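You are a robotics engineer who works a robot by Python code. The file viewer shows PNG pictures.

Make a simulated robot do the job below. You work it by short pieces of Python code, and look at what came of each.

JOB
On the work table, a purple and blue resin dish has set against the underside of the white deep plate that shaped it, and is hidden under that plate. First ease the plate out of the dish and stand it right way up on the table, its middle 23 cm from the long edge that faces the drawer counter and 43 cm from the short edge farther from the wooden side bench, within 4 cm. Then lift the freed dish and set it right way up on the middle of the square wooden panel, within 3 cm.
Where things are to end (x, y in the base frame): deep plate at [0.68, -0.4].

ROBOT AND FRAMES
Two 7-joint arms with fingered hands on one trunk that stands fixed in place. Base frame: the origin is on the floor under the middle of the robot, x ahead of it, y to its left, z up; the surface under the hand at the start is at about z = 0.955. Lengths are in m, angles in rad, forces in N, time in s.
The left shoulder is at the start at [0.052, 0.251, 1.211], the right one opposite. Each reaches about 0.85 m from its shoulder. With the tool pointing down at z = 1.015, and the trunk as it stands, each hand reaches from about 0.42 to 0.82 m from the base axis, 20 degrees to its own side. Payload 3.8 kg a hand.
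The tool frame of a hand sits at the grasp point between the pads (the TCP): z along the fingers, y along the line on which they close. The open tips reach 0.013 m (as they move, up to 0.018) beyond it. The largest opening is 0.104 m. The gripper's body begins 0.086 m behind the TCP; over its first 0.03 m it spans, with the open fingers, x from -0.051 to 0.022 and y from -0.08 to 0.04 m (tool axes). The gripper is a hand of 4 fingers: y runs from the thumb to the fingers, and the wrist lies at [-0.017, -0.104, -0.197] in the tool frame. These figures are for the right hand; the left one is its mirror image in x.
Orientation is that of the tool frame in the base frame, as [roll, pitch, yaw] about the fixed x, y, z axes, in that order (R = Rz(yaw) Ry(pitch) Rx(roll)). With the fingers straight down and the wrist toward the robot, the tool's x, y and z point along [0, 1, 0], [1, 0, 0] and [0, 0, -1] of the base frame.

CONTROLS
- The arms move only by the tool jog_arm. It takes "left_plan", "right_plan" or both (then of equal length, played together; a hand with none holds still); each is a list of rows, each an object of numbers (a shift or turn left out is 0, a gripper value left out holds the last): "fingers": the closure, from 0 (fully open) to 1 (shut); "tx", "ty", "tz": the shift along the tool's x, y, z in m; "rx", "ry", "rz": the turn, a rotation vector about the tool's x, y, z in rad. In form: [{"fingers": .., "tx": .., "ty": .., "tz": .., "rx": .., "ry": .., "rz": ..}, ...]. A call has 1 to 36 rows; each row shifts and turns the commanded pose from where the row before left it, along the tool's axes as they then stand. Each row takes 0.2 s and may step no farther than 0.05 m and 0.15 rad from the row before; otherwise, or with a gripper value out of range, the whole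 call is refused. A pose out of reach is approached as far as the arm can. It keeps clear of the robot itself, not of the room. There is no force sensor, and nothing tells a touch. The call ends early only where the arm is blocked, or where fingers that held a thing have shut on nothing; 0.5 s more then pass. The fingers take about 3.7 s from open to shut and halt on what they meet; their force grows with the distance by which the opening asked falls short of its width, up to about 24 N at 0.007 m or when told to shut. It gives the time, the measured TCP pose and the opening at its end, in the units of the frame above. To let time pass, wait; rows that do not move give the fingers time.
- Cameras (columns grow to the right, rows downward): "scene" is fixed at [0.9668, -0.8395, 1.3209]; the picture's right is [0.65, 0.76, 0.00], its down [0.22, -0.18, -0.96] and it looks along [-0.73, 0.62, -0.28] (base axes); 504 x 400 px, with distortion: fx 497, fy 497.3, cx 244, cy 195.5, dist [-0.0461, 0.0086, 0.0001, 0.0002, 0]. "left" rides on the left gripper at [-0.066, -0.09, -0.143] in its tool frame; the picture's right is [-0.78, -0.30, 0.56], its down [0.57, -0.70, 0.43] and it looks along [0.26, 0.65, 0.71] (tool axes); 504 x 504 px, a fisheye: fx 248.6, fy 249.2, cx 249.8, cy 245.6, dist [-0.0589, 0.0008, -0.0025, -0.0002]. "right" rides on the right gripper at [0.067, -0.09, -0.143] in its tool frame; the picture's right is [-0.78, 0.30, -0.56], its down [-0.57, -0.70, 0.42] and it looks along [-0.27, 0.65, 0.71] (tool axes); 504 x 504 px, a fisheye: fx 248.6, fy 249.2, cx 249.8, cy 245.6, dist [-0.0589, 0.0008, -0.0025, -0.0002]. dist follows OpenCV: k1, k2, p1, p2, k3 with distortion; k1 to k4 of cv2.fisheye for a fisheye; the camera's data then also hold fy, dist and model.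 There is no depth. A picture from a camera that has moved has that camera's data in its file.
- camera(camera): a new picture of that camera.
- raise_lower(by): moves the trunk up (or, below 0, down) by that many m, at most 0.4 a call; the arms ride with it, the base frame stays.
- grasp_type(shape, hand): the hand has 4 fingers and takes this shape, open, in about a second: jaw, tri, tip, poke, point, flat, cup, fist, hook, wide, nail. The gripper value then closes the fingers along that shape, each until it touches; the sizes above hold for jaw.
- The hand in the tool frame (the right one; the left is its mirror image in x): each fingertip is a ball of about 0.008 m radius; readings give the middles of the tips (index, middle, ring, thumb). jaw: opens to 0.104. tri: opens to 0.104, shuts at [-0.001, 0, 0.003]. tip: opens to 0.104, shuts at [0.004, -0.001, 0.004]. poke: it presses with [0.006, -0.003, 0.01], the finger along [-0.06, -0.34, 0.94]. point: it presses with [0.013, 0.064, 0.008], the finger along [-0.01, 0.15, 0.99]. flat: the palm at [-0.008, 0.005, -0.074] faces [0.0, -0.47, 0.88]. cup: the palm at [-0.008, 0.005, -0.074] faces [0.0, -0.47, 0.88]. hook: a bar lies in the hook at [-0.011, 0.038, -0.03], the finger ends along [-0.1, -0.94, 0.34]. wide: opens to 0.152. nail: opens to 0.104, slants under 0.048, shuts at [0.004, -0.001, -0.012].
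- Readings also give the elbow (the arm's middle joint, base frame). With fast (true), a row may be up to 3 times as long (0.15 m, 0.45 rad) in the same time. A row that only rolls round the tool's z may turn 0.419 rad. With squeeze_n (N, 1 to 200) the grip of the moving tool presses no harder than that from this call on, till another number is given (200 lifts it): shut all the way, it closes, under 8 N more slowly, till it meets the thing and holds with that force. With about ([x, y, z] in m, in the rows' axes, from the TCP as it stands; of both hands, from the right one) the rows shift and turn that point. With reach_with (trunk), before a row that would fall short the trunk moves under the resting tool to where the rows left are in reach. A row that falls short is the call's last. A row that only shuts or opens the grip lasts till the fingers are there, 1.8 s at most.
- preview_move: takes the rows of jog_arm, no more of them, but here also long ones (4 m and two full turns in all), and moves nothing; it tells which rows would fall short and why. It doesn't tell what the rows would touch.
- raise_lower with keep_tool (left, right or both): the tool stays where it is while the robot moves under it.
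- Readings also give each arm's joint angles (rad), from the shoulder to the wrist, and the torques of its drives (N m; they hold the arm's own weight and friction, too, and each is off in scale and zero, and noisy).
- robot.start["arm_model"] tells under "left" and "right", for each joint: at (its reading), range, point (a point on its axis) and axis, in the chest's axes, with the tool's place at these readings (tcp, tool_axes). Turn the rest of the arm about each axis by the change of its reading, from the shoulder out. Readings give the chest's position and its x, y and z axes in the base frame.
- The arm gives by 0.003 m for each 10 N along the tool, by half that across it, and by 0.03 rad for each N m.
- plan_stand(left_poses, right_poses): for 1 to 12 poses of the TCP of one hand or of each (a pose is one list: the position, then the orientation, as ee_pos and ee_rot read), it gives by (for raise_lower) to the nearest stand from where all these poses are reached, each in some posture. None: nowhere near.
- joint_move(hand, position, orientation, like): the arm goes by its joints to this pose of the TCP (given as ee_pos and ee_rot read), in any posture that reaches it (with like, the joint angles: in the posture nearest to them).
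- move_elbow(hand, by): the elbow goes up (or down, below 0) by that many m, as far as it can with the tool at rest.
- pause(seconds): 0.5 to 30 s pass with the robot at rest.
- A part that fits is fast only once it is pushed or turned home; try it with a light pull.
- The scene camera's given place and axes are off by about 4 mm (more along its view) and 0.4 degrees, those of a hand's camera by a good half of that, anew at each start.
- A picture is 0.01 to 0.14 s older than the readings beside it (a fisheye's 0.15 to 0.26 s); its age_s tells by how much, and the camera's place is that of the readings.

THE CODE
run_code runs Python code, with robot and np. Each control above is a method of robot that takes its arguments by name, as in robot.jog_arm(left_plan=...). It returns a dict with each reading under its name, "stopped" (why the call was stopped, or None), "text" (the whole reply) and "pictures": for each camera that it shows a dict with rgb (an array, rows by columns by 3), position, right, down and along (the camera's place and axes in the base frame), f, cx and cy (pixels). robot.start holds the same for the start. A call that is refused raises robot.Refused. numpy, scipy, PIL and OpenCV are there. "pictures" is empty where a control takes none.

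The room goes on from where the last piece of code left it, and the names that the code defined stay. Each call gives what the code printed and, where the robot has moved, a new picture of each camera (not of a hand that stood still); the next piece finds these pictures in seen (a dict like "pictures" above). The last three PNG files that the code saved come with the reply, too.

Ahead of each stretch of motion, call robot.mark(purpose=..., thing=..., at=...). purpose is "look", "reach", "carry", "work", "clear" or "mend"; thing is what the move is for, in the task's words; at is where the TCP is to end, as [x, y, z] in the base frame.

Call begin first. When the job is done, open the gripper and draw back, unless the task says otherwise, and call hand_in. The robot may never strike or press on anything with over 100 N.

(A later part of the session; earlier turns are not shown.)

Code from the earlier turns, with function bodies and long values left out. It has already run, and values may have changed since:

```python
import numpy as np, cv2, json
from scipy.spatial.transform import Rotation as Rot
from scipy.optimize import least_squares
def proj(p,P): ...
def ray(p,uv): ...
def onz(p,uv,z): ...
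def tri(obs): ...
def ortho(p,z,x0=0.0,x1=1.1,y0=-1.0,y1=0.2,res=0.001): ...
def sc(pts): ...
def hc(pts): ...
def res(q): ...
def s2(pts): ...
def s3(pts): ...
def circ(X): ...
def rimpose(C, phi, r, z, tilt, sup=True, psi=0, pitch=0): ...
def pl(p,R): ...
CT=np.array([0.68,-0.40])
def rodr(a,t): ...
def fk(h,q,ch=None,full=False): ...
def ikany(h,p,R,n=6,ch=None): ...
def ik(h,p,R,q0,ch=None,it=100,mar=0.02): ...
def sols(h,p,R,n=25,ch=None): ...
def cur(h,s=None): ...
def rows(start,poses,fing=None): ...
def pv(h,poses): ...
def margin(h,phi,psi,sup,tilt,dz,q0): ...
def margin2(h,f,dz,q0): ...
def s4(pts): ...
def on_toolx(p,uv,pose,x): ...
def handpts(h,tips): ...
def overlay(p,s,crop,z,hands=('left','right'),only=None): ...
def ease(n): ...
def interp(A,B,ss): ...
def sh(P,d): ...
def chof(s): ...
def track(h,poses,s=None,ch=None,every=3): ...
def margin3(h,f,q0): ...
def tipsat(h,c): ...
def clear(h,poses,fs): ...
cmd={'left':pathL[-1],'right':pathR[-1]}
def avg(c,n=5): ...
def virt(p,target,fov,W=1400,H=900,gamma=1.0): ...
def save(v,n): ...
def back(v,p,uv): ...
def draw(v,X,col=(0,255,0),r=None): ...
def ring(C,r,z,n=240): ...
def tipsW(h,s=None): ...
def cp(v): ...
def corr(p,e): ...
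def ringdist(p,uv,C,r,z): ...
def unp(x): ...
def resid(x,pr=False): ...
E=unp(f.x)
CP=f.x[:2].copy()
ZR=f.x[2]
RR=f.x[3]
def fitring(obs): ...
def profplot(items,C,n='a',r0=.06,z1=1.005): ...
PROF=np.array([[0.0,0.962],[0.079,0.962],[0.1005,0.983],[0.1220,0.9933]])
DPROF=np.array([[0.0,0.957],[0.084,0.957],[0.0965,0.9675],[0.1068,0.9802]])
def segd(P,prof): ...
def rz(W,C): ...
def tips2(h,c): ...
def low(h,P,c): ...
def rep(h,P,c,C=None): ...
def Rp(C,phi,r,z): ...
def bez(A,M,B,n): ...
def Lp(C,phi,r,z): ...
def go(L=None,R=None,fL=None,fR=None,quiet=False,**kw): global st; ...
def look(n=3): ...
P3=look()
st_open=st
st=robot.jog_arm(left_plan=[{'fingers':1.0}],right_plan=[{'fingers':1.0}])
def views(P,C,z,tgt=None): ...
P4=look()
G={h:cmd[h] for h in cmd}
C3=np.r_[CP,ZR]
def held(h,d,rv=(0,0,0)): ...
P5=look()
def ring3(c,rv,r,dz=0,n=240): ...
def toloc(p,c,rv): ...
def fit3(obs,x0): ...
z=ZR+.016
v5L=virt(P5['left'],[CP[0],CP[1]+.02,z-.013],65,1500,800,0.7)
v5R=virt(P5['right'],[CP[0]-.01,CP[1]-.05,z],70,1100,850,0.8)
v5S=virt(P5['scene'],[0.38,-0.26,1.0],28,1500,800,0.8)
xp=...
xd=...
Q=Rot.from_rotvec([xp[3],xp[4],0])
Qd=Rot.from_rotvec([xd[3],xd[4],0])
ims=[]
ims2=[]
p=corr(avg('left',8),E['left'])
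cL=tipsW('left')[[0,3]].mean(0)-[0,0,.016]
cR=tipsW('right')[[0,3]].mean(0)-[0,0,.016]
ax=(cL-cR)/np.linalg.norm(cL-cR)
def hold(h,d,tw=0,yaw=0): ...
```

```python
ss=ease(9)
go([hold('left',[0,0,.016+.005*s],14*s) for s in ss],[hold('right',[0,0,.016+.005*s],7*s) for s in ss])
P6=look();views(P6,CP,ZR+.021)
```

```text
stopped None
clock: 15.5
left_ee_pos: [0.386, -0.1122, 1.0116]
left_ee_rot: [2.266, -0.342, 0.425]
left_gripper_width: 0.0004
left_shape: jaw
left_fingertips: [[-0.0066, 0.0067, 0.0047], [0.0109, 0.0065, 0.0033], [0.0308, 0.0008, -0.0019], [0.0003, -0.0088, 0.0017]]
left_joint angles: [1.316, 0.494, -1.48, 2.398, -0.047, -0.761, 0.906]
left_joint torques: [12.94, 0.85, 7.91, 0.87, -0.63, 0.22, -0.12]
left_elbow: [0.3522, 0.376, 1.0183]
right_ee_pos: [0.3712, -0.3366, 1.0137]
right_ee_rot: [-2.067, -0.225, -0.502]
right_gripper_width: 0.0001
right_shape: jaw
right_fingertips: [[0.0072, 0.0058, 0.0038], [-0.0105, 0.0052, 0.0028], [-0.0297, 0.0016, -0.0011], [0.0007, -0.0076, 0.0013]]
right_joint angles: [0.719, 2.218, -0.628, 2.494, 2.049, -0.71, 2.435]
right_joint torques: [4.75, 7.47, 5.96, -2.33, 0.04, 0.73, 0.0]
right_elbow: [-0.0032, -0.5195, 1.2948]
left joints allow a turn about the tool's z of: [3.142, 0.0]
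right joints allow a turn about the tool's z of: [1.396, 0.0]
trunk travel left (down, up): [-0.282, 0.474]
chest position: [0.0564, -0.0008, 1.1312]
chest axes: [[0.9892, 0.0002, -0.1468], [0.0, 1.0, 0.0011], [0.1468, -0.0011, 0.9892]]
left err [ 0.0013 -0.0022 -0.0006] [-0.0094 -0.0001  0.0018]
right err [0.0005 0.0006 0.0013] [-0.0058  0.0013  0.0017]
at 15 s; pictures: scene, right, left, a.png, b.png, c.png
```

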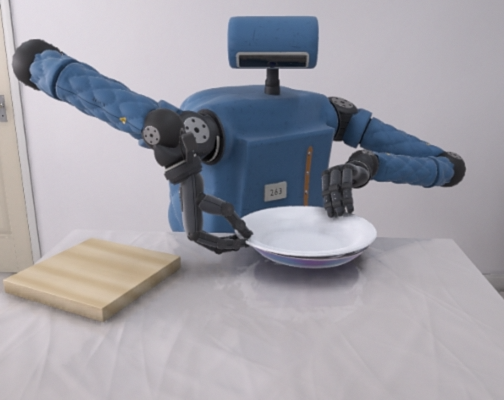

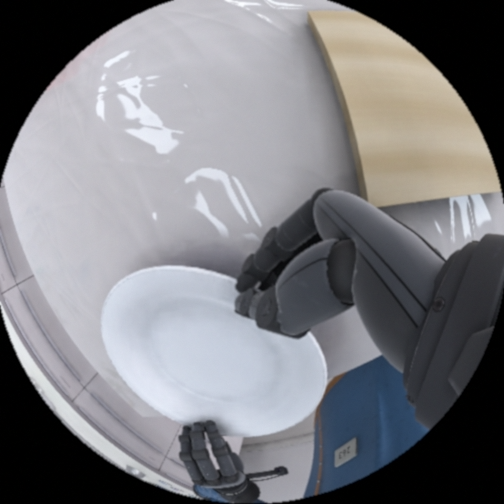

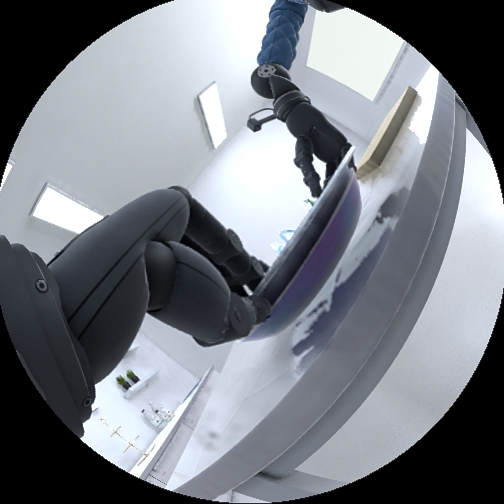

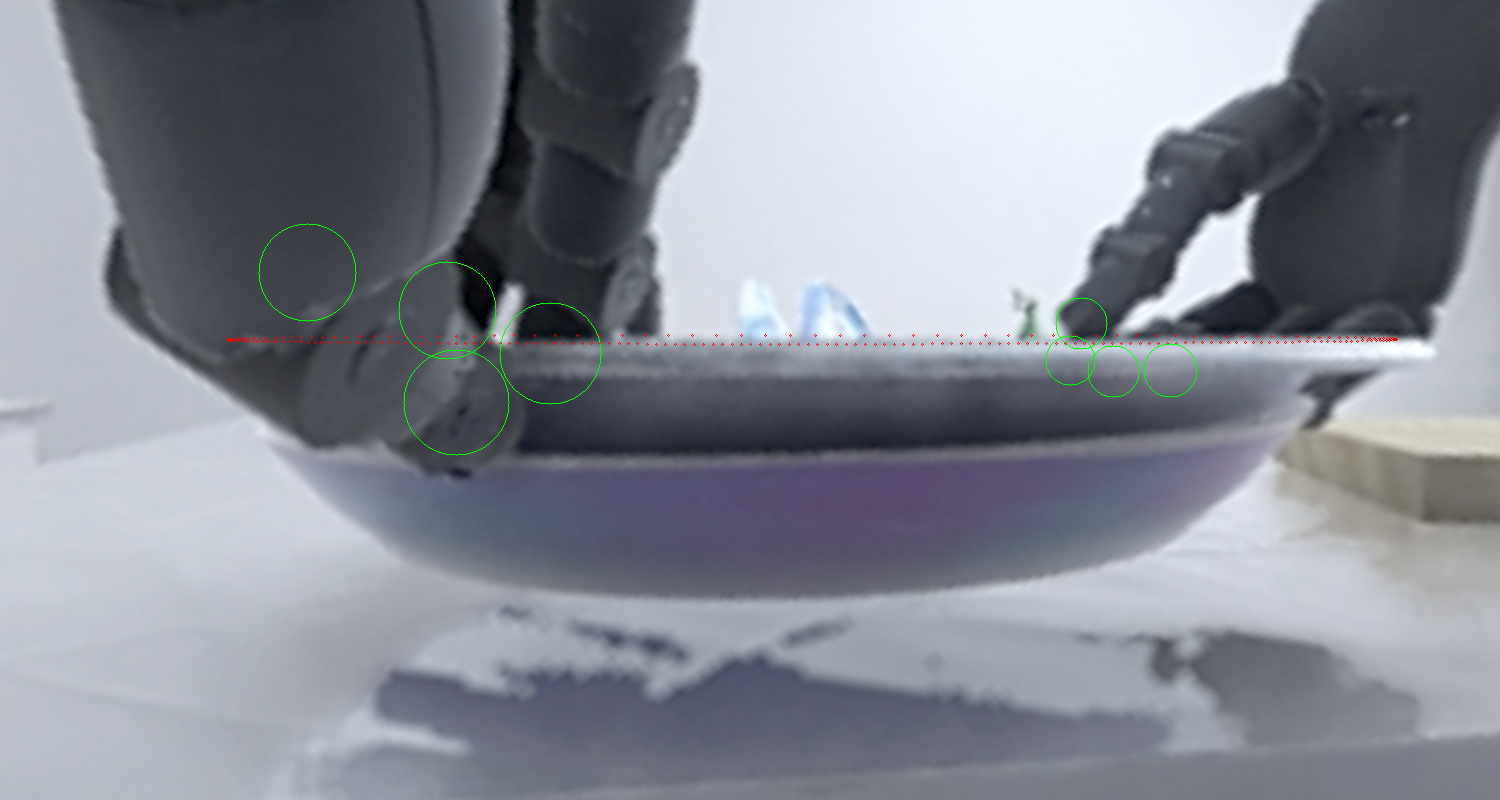

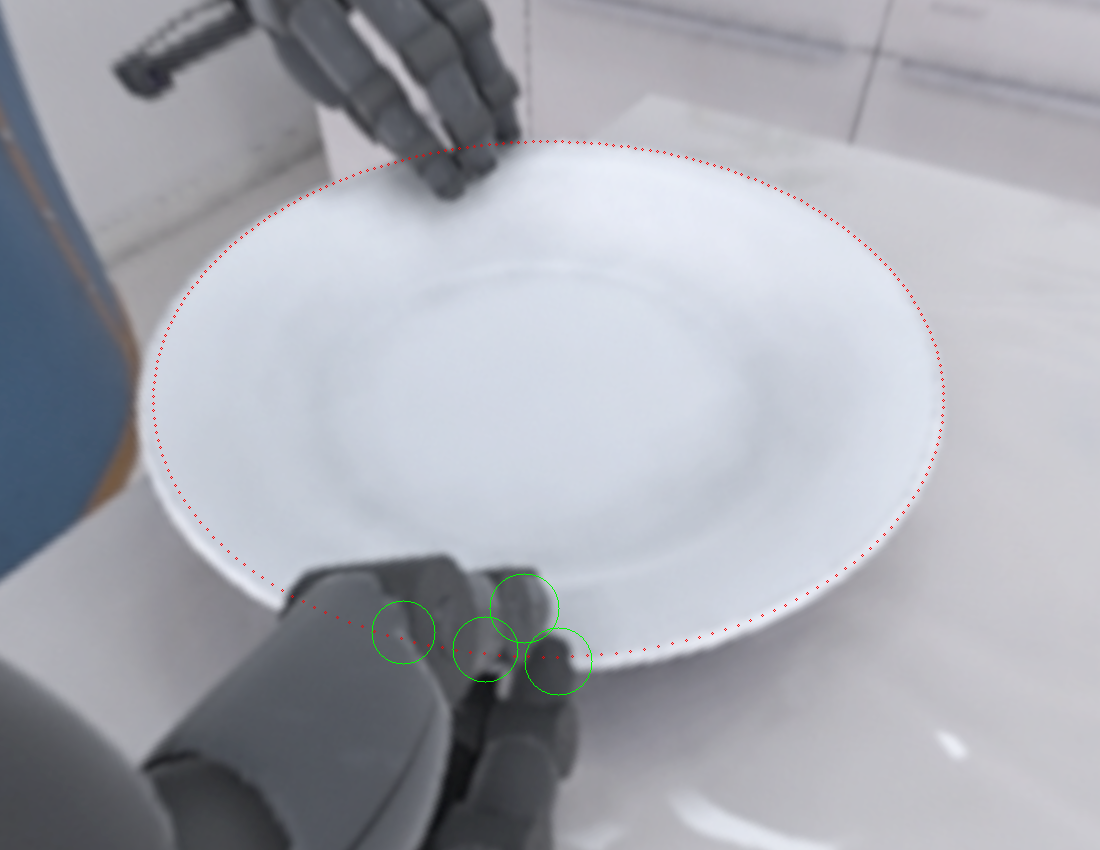

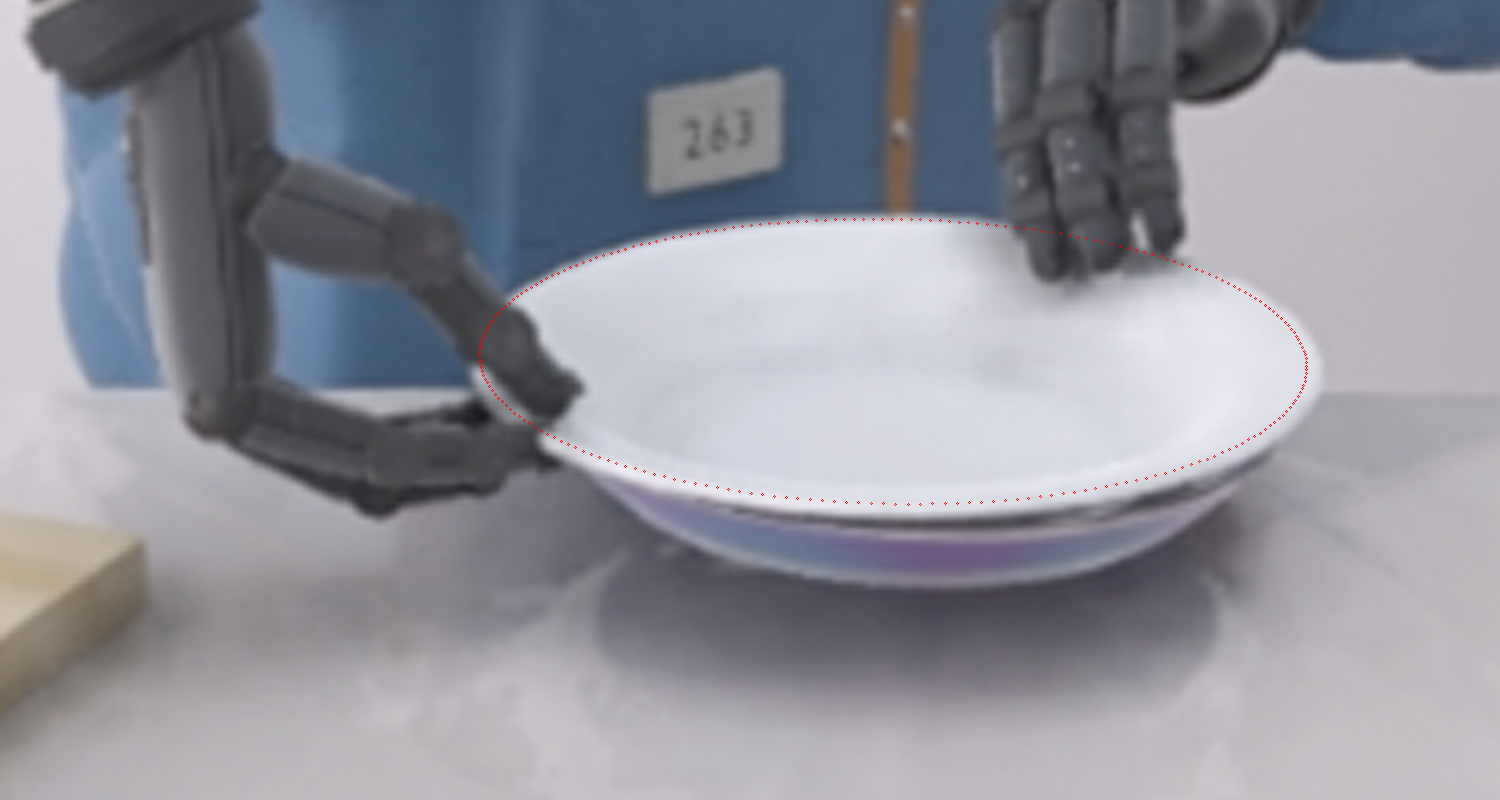

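```python
z=ZR+.021
v6L=virt(P6['left'],[CP[0],CP[1]+.02,z-.013],65,1500,800,0.7);v6R=virt(P6['right'],[CP[0]-.01,CP[1]-.05,z],70,1100,850,0.8);v6S=virt(P6['scene'],[0.38,-0.26,1.0],28,1500,800,0.8)
xp6=fit3([(v6R,[(136,400),(165,295),(260,200),(380,152),(600,141),(760,180),(880,260),(948,390),(915,520),(780,628),(620,671),(230,575),(165,505)],RR,0,.0033),
(v6S,[(540,272),(660,230),(850,213),(980,218),(1240,280),(1300,320),(1324,370),(1290,432),(1150,495),(950,518),(780,511),(640,480)],RR,0,.0033),
(v6L,[(700,340),(900,339),(1300,338),(1437,350)],RR,0,.0033)],np.r_[CP,z,0,0])
xd6=fit3([(v6L,[(290,452),(350,461),(560,466),(700,466),(850,463),(1000,456),(1150,448),(1260,435)],.1085,.0255,0),(v6L,[(480,583),(600,595),(750,600),(900,594),(1020,583),(1110,566)],.087,.001,0),(v6S,[(720,552),(800,575),(900,587),(1000,586),(1100,572),(1160,548)],.087,.001,0),(v6S,[(800,527),(900,537),(1000,537),(1100,527),(1180,510)],.1085,.0255,0)],np.r_[CP,.97,0,0.0])
Q=Rot.from_rotvec([xp6[3],xp6[4],0]);print('dish base in plate frame',Q.inv().apply(xd6[:3]-xp6[:3]))
Qd=Rot.from_rotvec([xd6[3],xd6[4],0])
for h in cmd:
    W=Qd.inv().apply(tipsW(h)-xd6[:3])+[0,0,.955];q=rz(W,np.zeros(2));print(h,'in dish frame',q.T,(segd(q,DPROF)-.01)*1000)
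    W=Q.inv().apply(tipsW(h)-xp6[:3])+[0,0,ZR];q=rz(W,np.zeros(2));print(h,'in plate frame',q.T,(segd(q,PROF)-.0107)*1000)
P6b=look(8)
save(np.hstack([virt(P6b['left'],tipsW('left')[3]+[0.01,0,-.005],26,900,800,0.55)['rgb'],virt(P6b['left'],[CP[0]-.1,CP[1]-.02,0.998],18,900,800,0.7)['rgb']]),'a')
save(np.hstack([virt(P6b['scene'],tipsW('right')[0]+[0.01,0.01,0],7,900,800,0.7)['rgb'],virt(P6b['scene'],[CP[0]+.09,CP[1]+.04,0.995],7,900,800,0.8)['rgb']]),'b')
save(virt(P6b['right'],tipsW('right')[0],35,1000,900,0.6),'c')
```

```text
[ 0.4005 -0.2218  1.0129 -0.001   0.0118] tilt [-0.0558  0.6748] [ 0.   1.   2.6  1.9 -1.  -0.7 -1.2 -0.2  1.   1.1  0.7  0.3  0.6 -1.4 -0.9 -1.7 -1.5  0.4  1.7  2.3  0.7 -0.1 -0.8 -0.5 -1.3 -3.  -2.9 -2.7 -0. ]
[ 0.4072 -0.2173  0.9718 -0.0221  0.0064] tilt [-1.2634  0.368 ] [ 0.6  0.8  0.1 -0.  -0.  -0.2  0.3  1.1 -0.6 -0.7 -0.5 -0.5 -0.1  0.2 -0.3 -0.1 -0.3 -0.3  0.3  0.   0.3  0.2 -0.  -0.1  0.3]
dish base in plate frame [ 0.0072  0.0046 -0.041 ]
left in dish frame [[0.0973 0.1023 0.1165 0.1114]
 [0.9966 1.0034 1.0095 0.9898]] [ 8.9359 13.6276 20.8752  0.6735]
left in plate frame [[0.1011 0.1074 0.1227 0.1156]
 [0.9912 0.998  1.0038 0.9842]] [-3.5372 -0.1792 -0.133  -5.2715]
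right in dish frame [[0.1269 0.1239 0.1244 0.1209]
 [0.9889 0.986  0.9867 1.0002]] [11.9424  8.0144  8.7804 14.5082]
right in plate frame [[0.1203 0.1165 0.1164 0.1137]
 [0.9881 0.985  0.9854 0.9993]] [-6.7846 -5.5819 -6.0059 -1.7205]
at 15 s; pictures: a.png, b.png, c.png
```

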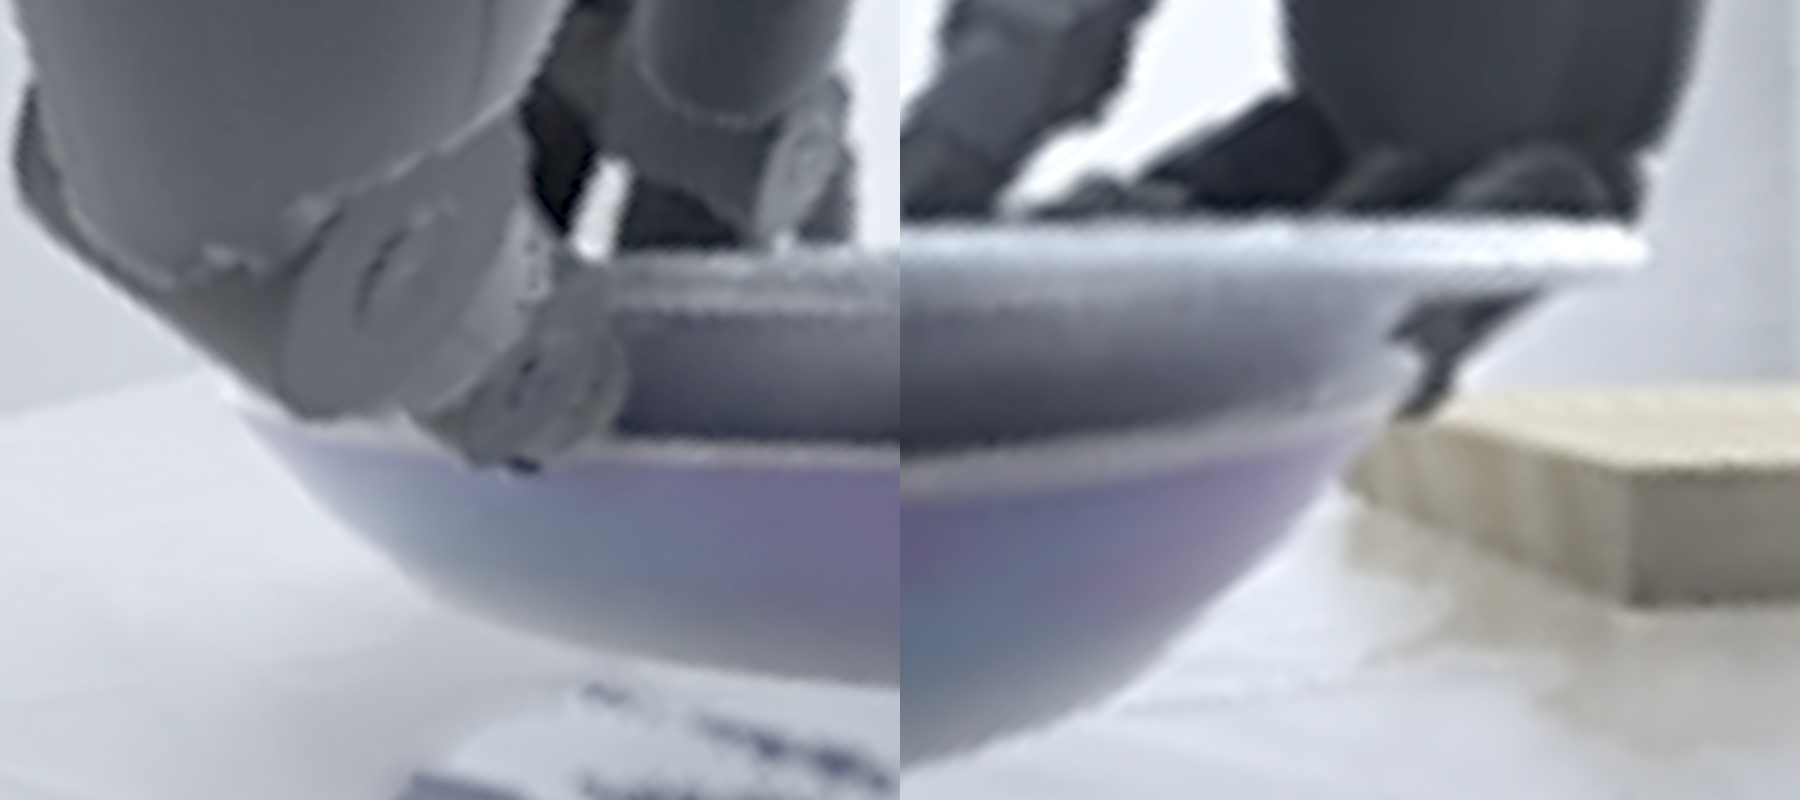

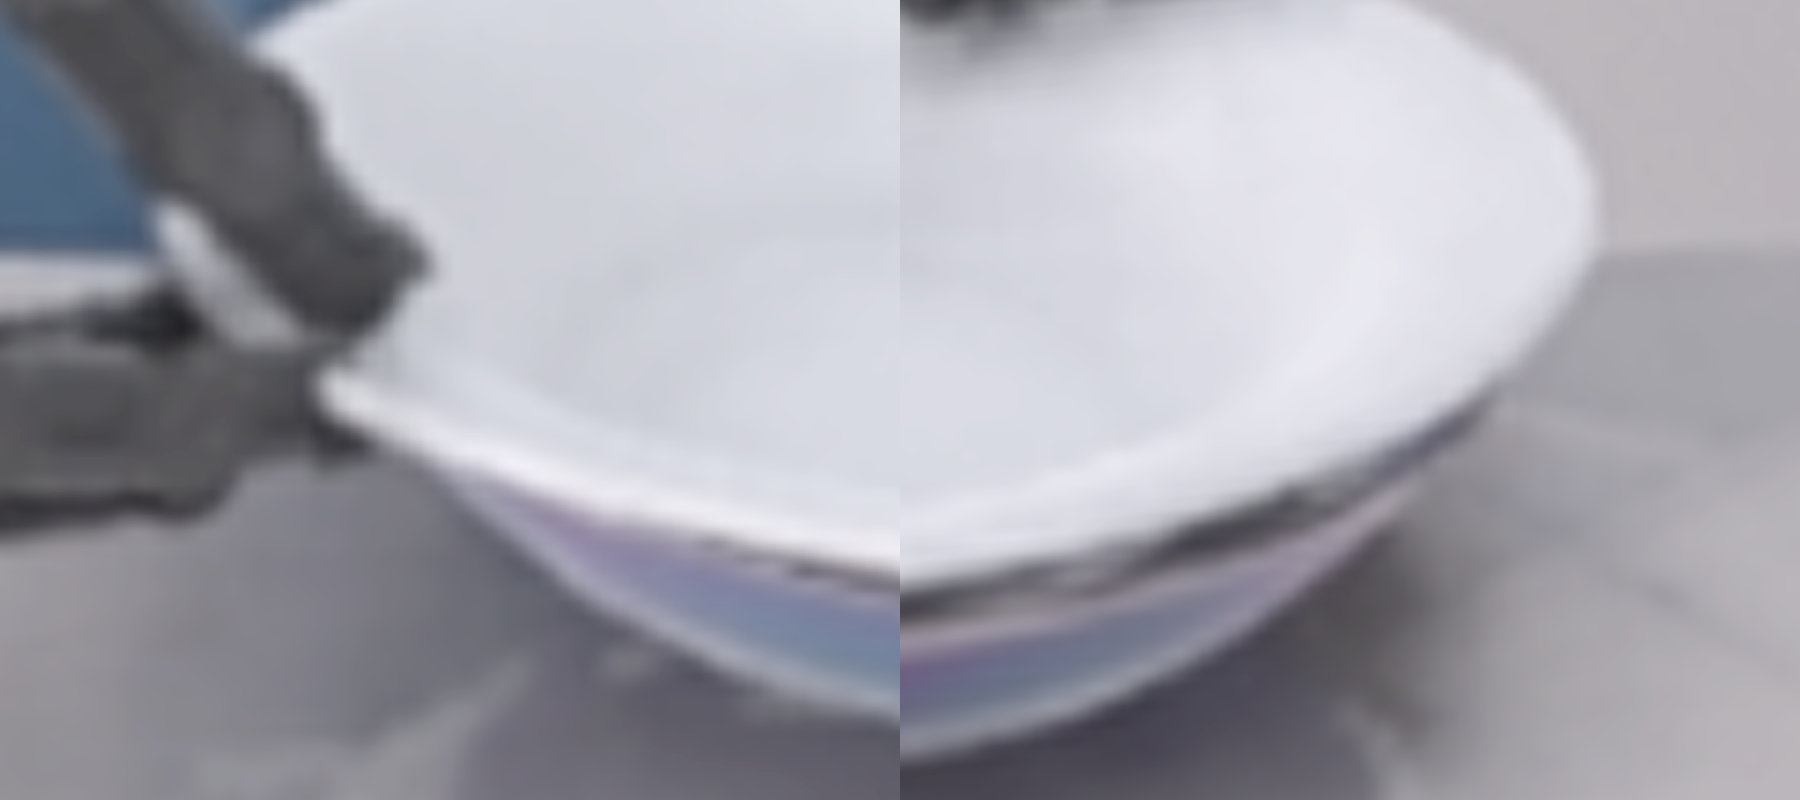

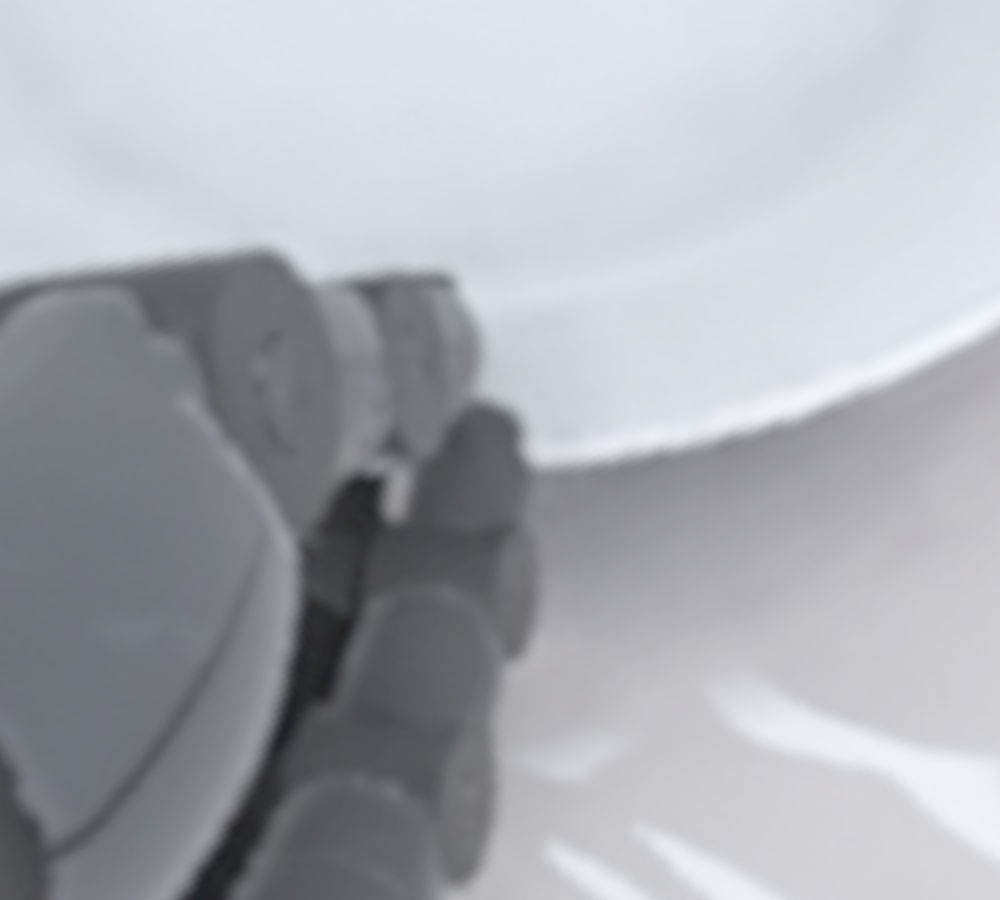

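```python
oL=np.array([np.cos(np.radians(98)),np.sin(np.radians(98)),0])
robot.mark(purpose='mend',thing='white deep plate',at=[float(v) for v in hold('left',[0,0,.0015],14)[0]+.0055*oL])
ss=ease(7)
go([hold('left',[0,0,.021-.0195*s],14-2*s) for s in ss],[hold('right',[0,0,.021-.0195*s],7-2*s) for s in ss],quiet=True)
P7a=look()
A=cmd['left'];dL=.0055*oL+[0,0,-.0003]
go([sh(A,dL*s) for s in (0,0,.3,.7,1)],None,[.89]*5)
P7=look();views(P7,CP,ZR)
```

```text
stopped None
left err [-0.0003 -0.0002  0.0026] [-0.0103 -0.004  -0.0017]
right err [-0.0009  0.0004  0.001 ] [-0.0027 -0.0007 -0.001 ]
stopped None
clock: 19.6
left_ee_pos: [0.3848, -0.1069, 0.9913]
left_ee_rot: [2.29, -0.311, 0.416]
left_gripper_width: 0.0115
left_shape: jaw
left_fingertips: [[-0.008, 0.014, 0.004], [0.0111, 0.0137, 0.004], [0.0305, 0.0136, 0.0004], [0.0006, -0.0146, 0.0032]]
left_joint angles: [1.271, 0.522, -1.489, 2.393, -0.061, -0.728, 0.908]
left_joint torques: [11.43, 0.71, 7.73, 1.6, -0.68, 0.4, 0.05]
left_elbow: [0.3422, 0.3858, 1.0083]
right_ee_pos: [0.3696, -0.3366, 0.9949]
right_ee_rot: [-2.076, -0.191, -0.504]
right_gripper_width: 0.0001
right_shape: jaw
right_fingertips: [[0.0069, 0.006, 0.003], [-0.0111, 0.004, 0.0031], [-0.0297, 0.0016, -0.0011], [0.0007, -0.0076, 0.0013]]
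right_joint angles: [0.665, 2.196, -0.641, 2.489, 2.009, -0.691, 2.457]
right_joint torques: [3.78, 7.2, 5.34, -1.47, 0.02, 0.54, -0.04]
right_elbow: [0.0082, -0.5205, 1.2896]
left joints allow a turn about the tool's z of: [3.142, -0.175]
trunk travel left (down, up): [-0.282, 0.474]
chest position: [0.056, -0.0006, 1.132]
chest axes: [[0.9892, 0.0001, -0.1467], [0.0, 1.0, 0.001], [0.1467, -0.001, 0.9892]]
left err [ 0.0007 -0.0023 -0.0011] [-0.0028  0.0026  0.0014]
right err [-0.0011  0.0006  0.0018] [ 0.0013  0.0005 -0.0015]
at 20 s; pictures: scene, right, left, a.png, b.png, c.png
```

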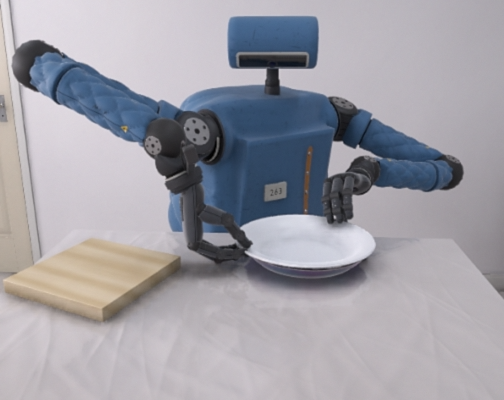

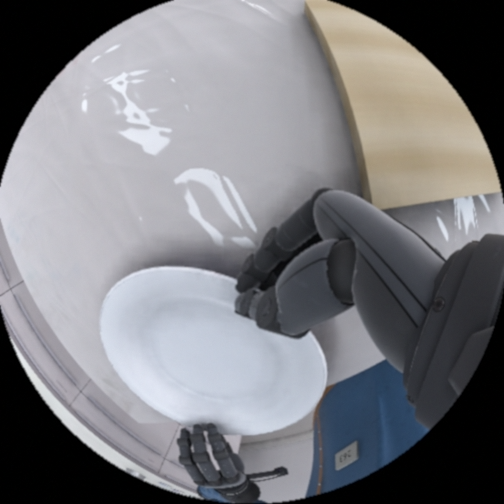

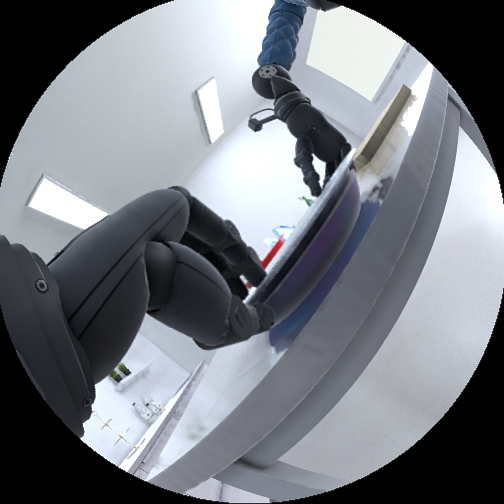

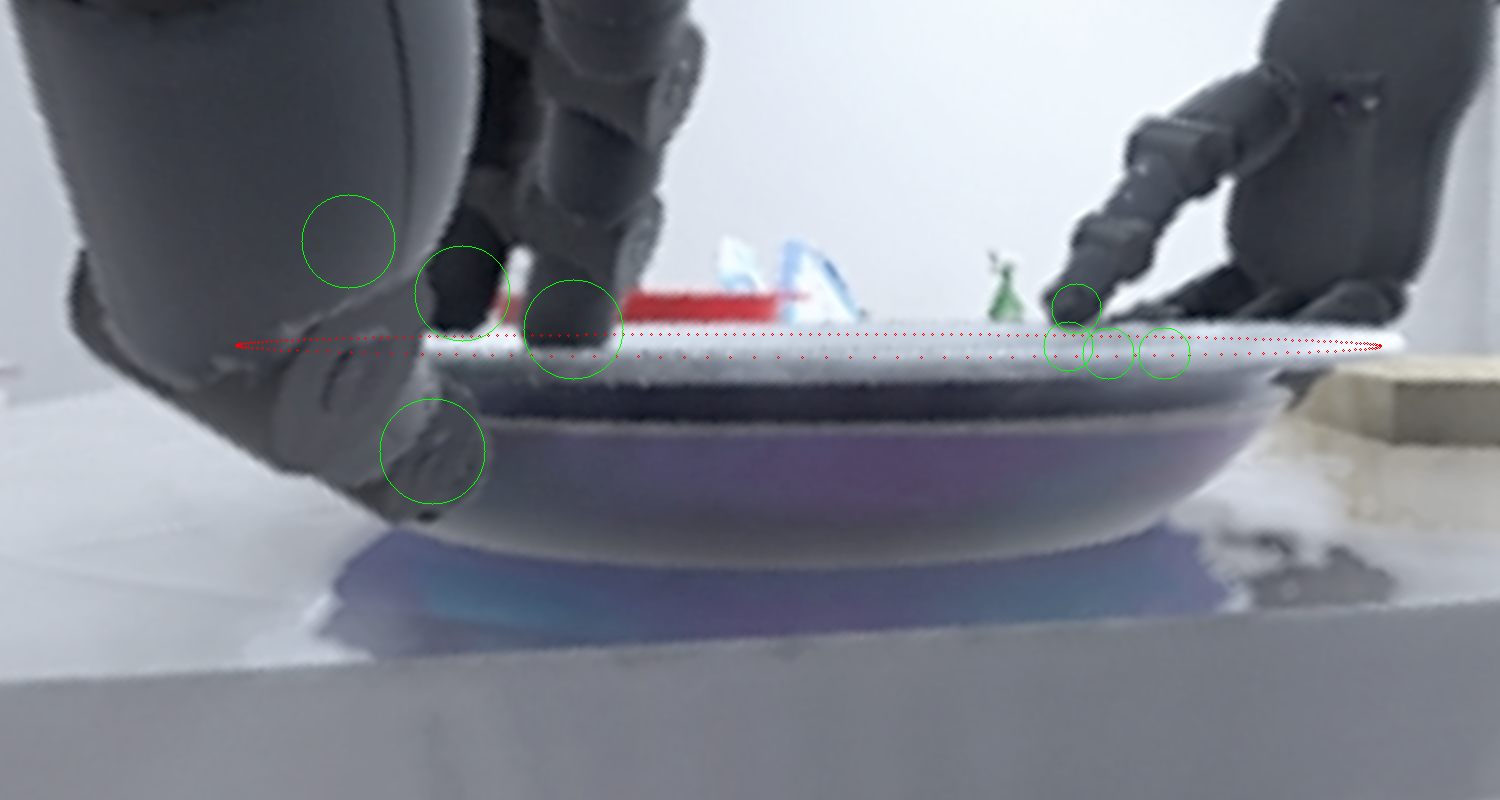

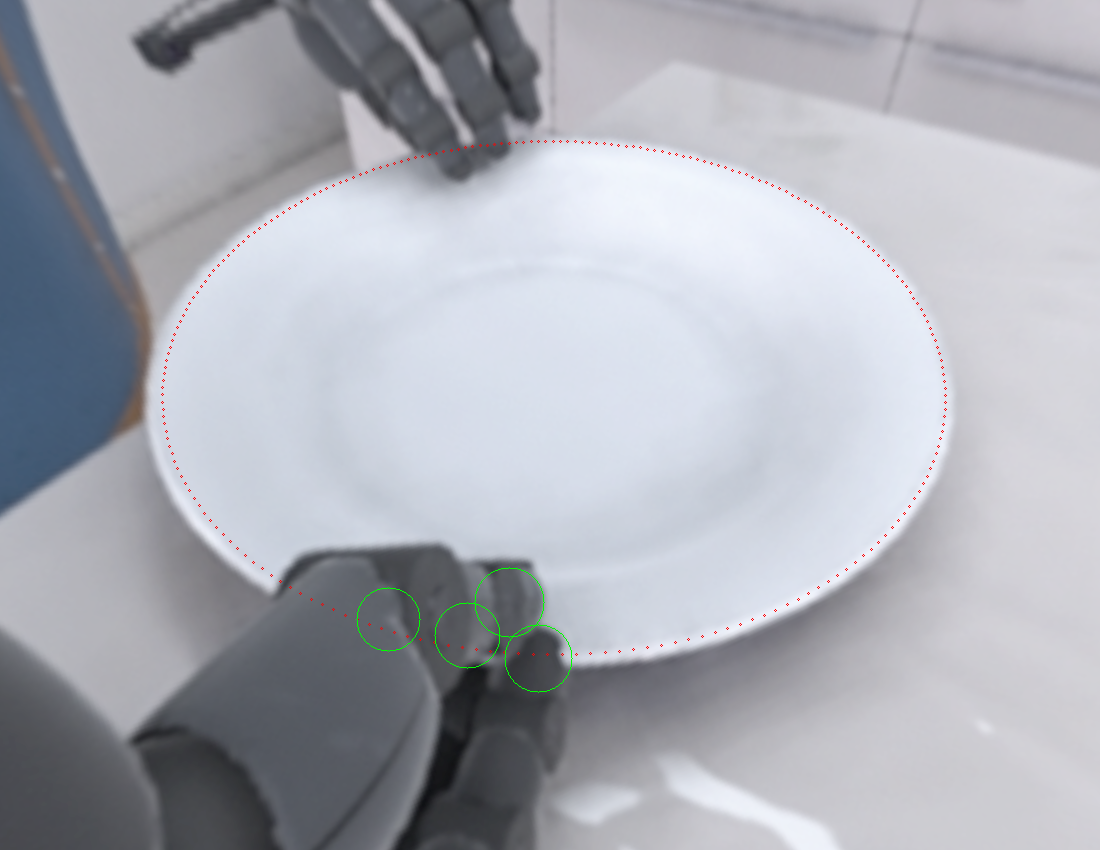

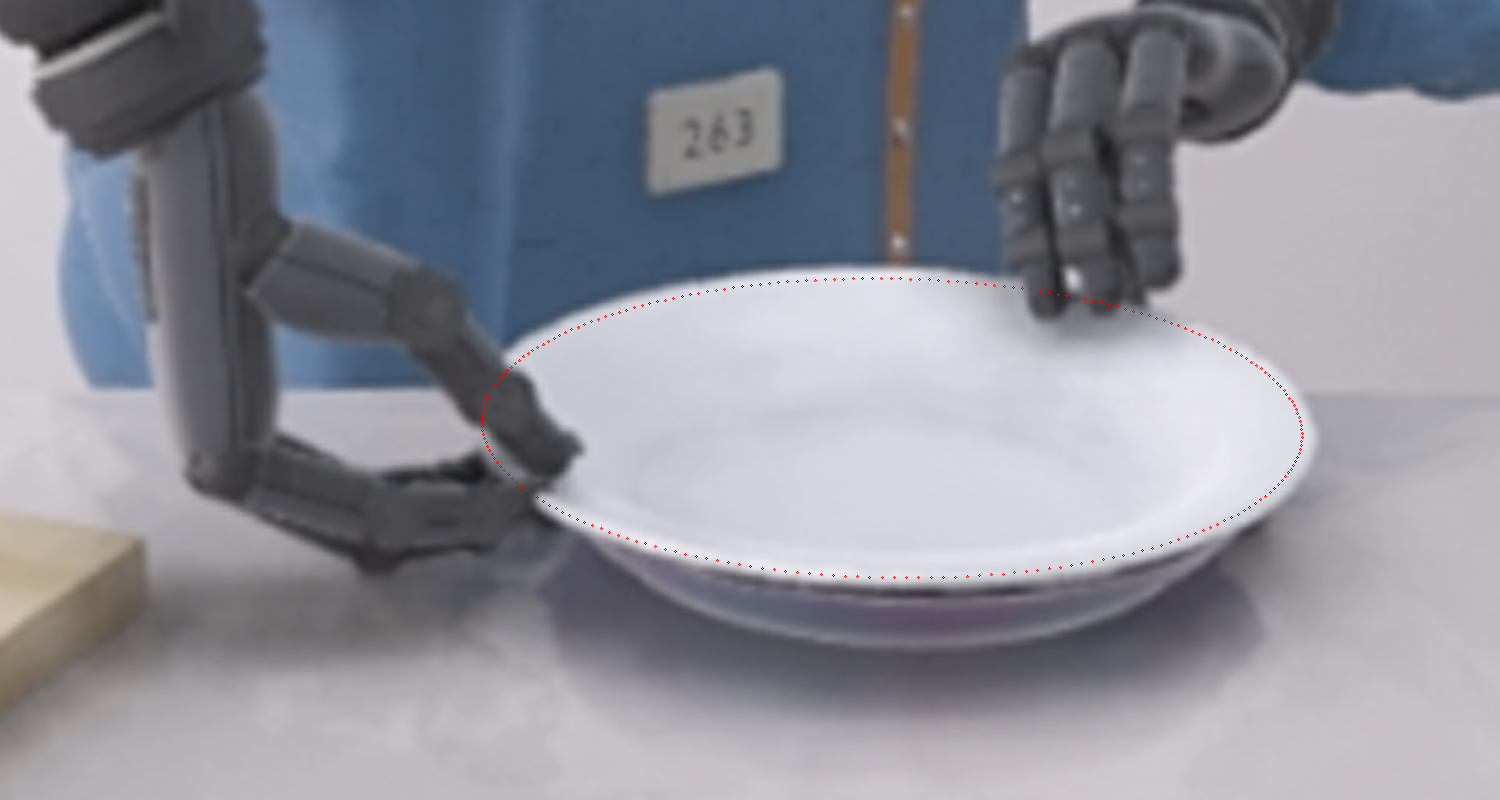

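```python
G['left']=sh(G['left'],dL);cL=cL+dL
# keep the right hand's reference unchanged
cLr=cL-dL
def hold(h,d,tw=0,yaw=0):
    c=cL if h=='left' else cLr
    T=Rot.from_rotvec(-ax*np.radians(tw)).as_matrix();p=c+T@(G[h][0]-c);R=T@G[h][1]
    Y=Rot.from_rotvec([0,0,np.radians(yaw)]).as_matrix()
    return (C3+np.array(d,float)+Y@(p-C3),Y@R)
print(hold('left',[0,0,.0015],12)[0]-cmd['left'][0],hold('right',[0,0,.0015],5)[0]-cmd['right'][0])
st=robot.jog_arm(left_plan=[{'fingers':1.0}]);print(st['stopped'],st['left_gripper_width'],st['left_fingertips'],rz(tipsW('left'),CP))
P8a=look()
q=rz(tipsW('left'),CP)
if q[3,0]<0.1225 and q[3,1]<0.988:
    robot.mark(purpose='carry',thing='white deep plate',at=[float(v) for v in hold('right',np.r_[CT-CP,-0.004])[0]])
    ss=ease(6)
    go([hold('left',[0,0,.0015+.0115*s],12) for s in ss],[hold('right',[0,0,.0015+.0115*s],5) for s in ss])
    P8=look();views(P8,CP,ZR+.012)
else: views(P8a,CP,ZR)
```

```text
[ 0.  0. -0.] [ 0.  0. -0.]
None 0.003 [[-0.0082, 0.0116, 0.0041], [0.0108, 0.0095, 0.0037], [0.0298, 0.0039, 0.0001], [-0.0007, -0.0063, 0.0016]] [[0.1038 0.9951]
 [0.1107 0.9996]
 [0.1244 1.0037]
 [0.1196 0.9861]]
stopped None
clock: 22.4
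left_ee_pos: [0.3848, -0.1052, 1.0018]
left_ee_rot: [2.287, -0.31, 0.418]
left_gripper_width: 0.0024
left_shape: jaw
left_fingertips: [[-0.0076, 0.0099, 0.0026], [0.0112, 0.0074, 0.0034], [0.0298, 0.0039, 0.0001], [-0.0003, -0.0046, 0.0025]]
left_joint angles: [1.311, 0.524, -1.491, 2.403, -0.04, -0.74, 0.929]
left_joint torques: [12.99, -0.92, 7.63, 2.06, -0.6, 0.54, 0.05]
left_elbow: [0.345, 0.3861, 1.0157]
right_ee_pos: [0.369, -0.3387, 1.005]
right_ee_rot: [-2.078, -0.193, -0.504]
right_gripper_width: 0.0001
right_shape: jaw
right_fingertips: [[0.0062, 0.0022, 0.0017], [-0.0117, 0.003, 0.0025], [-0.0295, -0.0001, -0.0024], [-0.001, -0.003, 0.0015]]
right_joint angles: [0.689, 2.204, -0.625, 2.482, 2.047, -0.723, 2.443]
right_joint torques: [3.5, 6.47, 5.69, -0.84, 0.07, 0.7, -0.08]
right_elbow: [0.0002, -0.5203, 1.2937]
left joints allow a turn about the tool's z of: [3.142, -0.175]
right joints allow a turn about the tool's z of: [1.396, 0.0]
trunk travel left (down, up): [-0.282, 0.474]
chest position: [0.0568, -0.0013, 1.1315]
chest axes: [[0.9893, 0.0001, -0.146], [0.0, 1.0, 0.001], [0.146, -0.001, 0.9893]]
left err [ 0.0007 -0.0006 -0.0021] [-0.0058  0.0024  0.0025]
right err [-0.0017 -0.0015  0.0004] [-0.0014 -0.0003 -0.0018]
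at 22 s; pictures: scene, right, left, a.png, b.png, c.png
```

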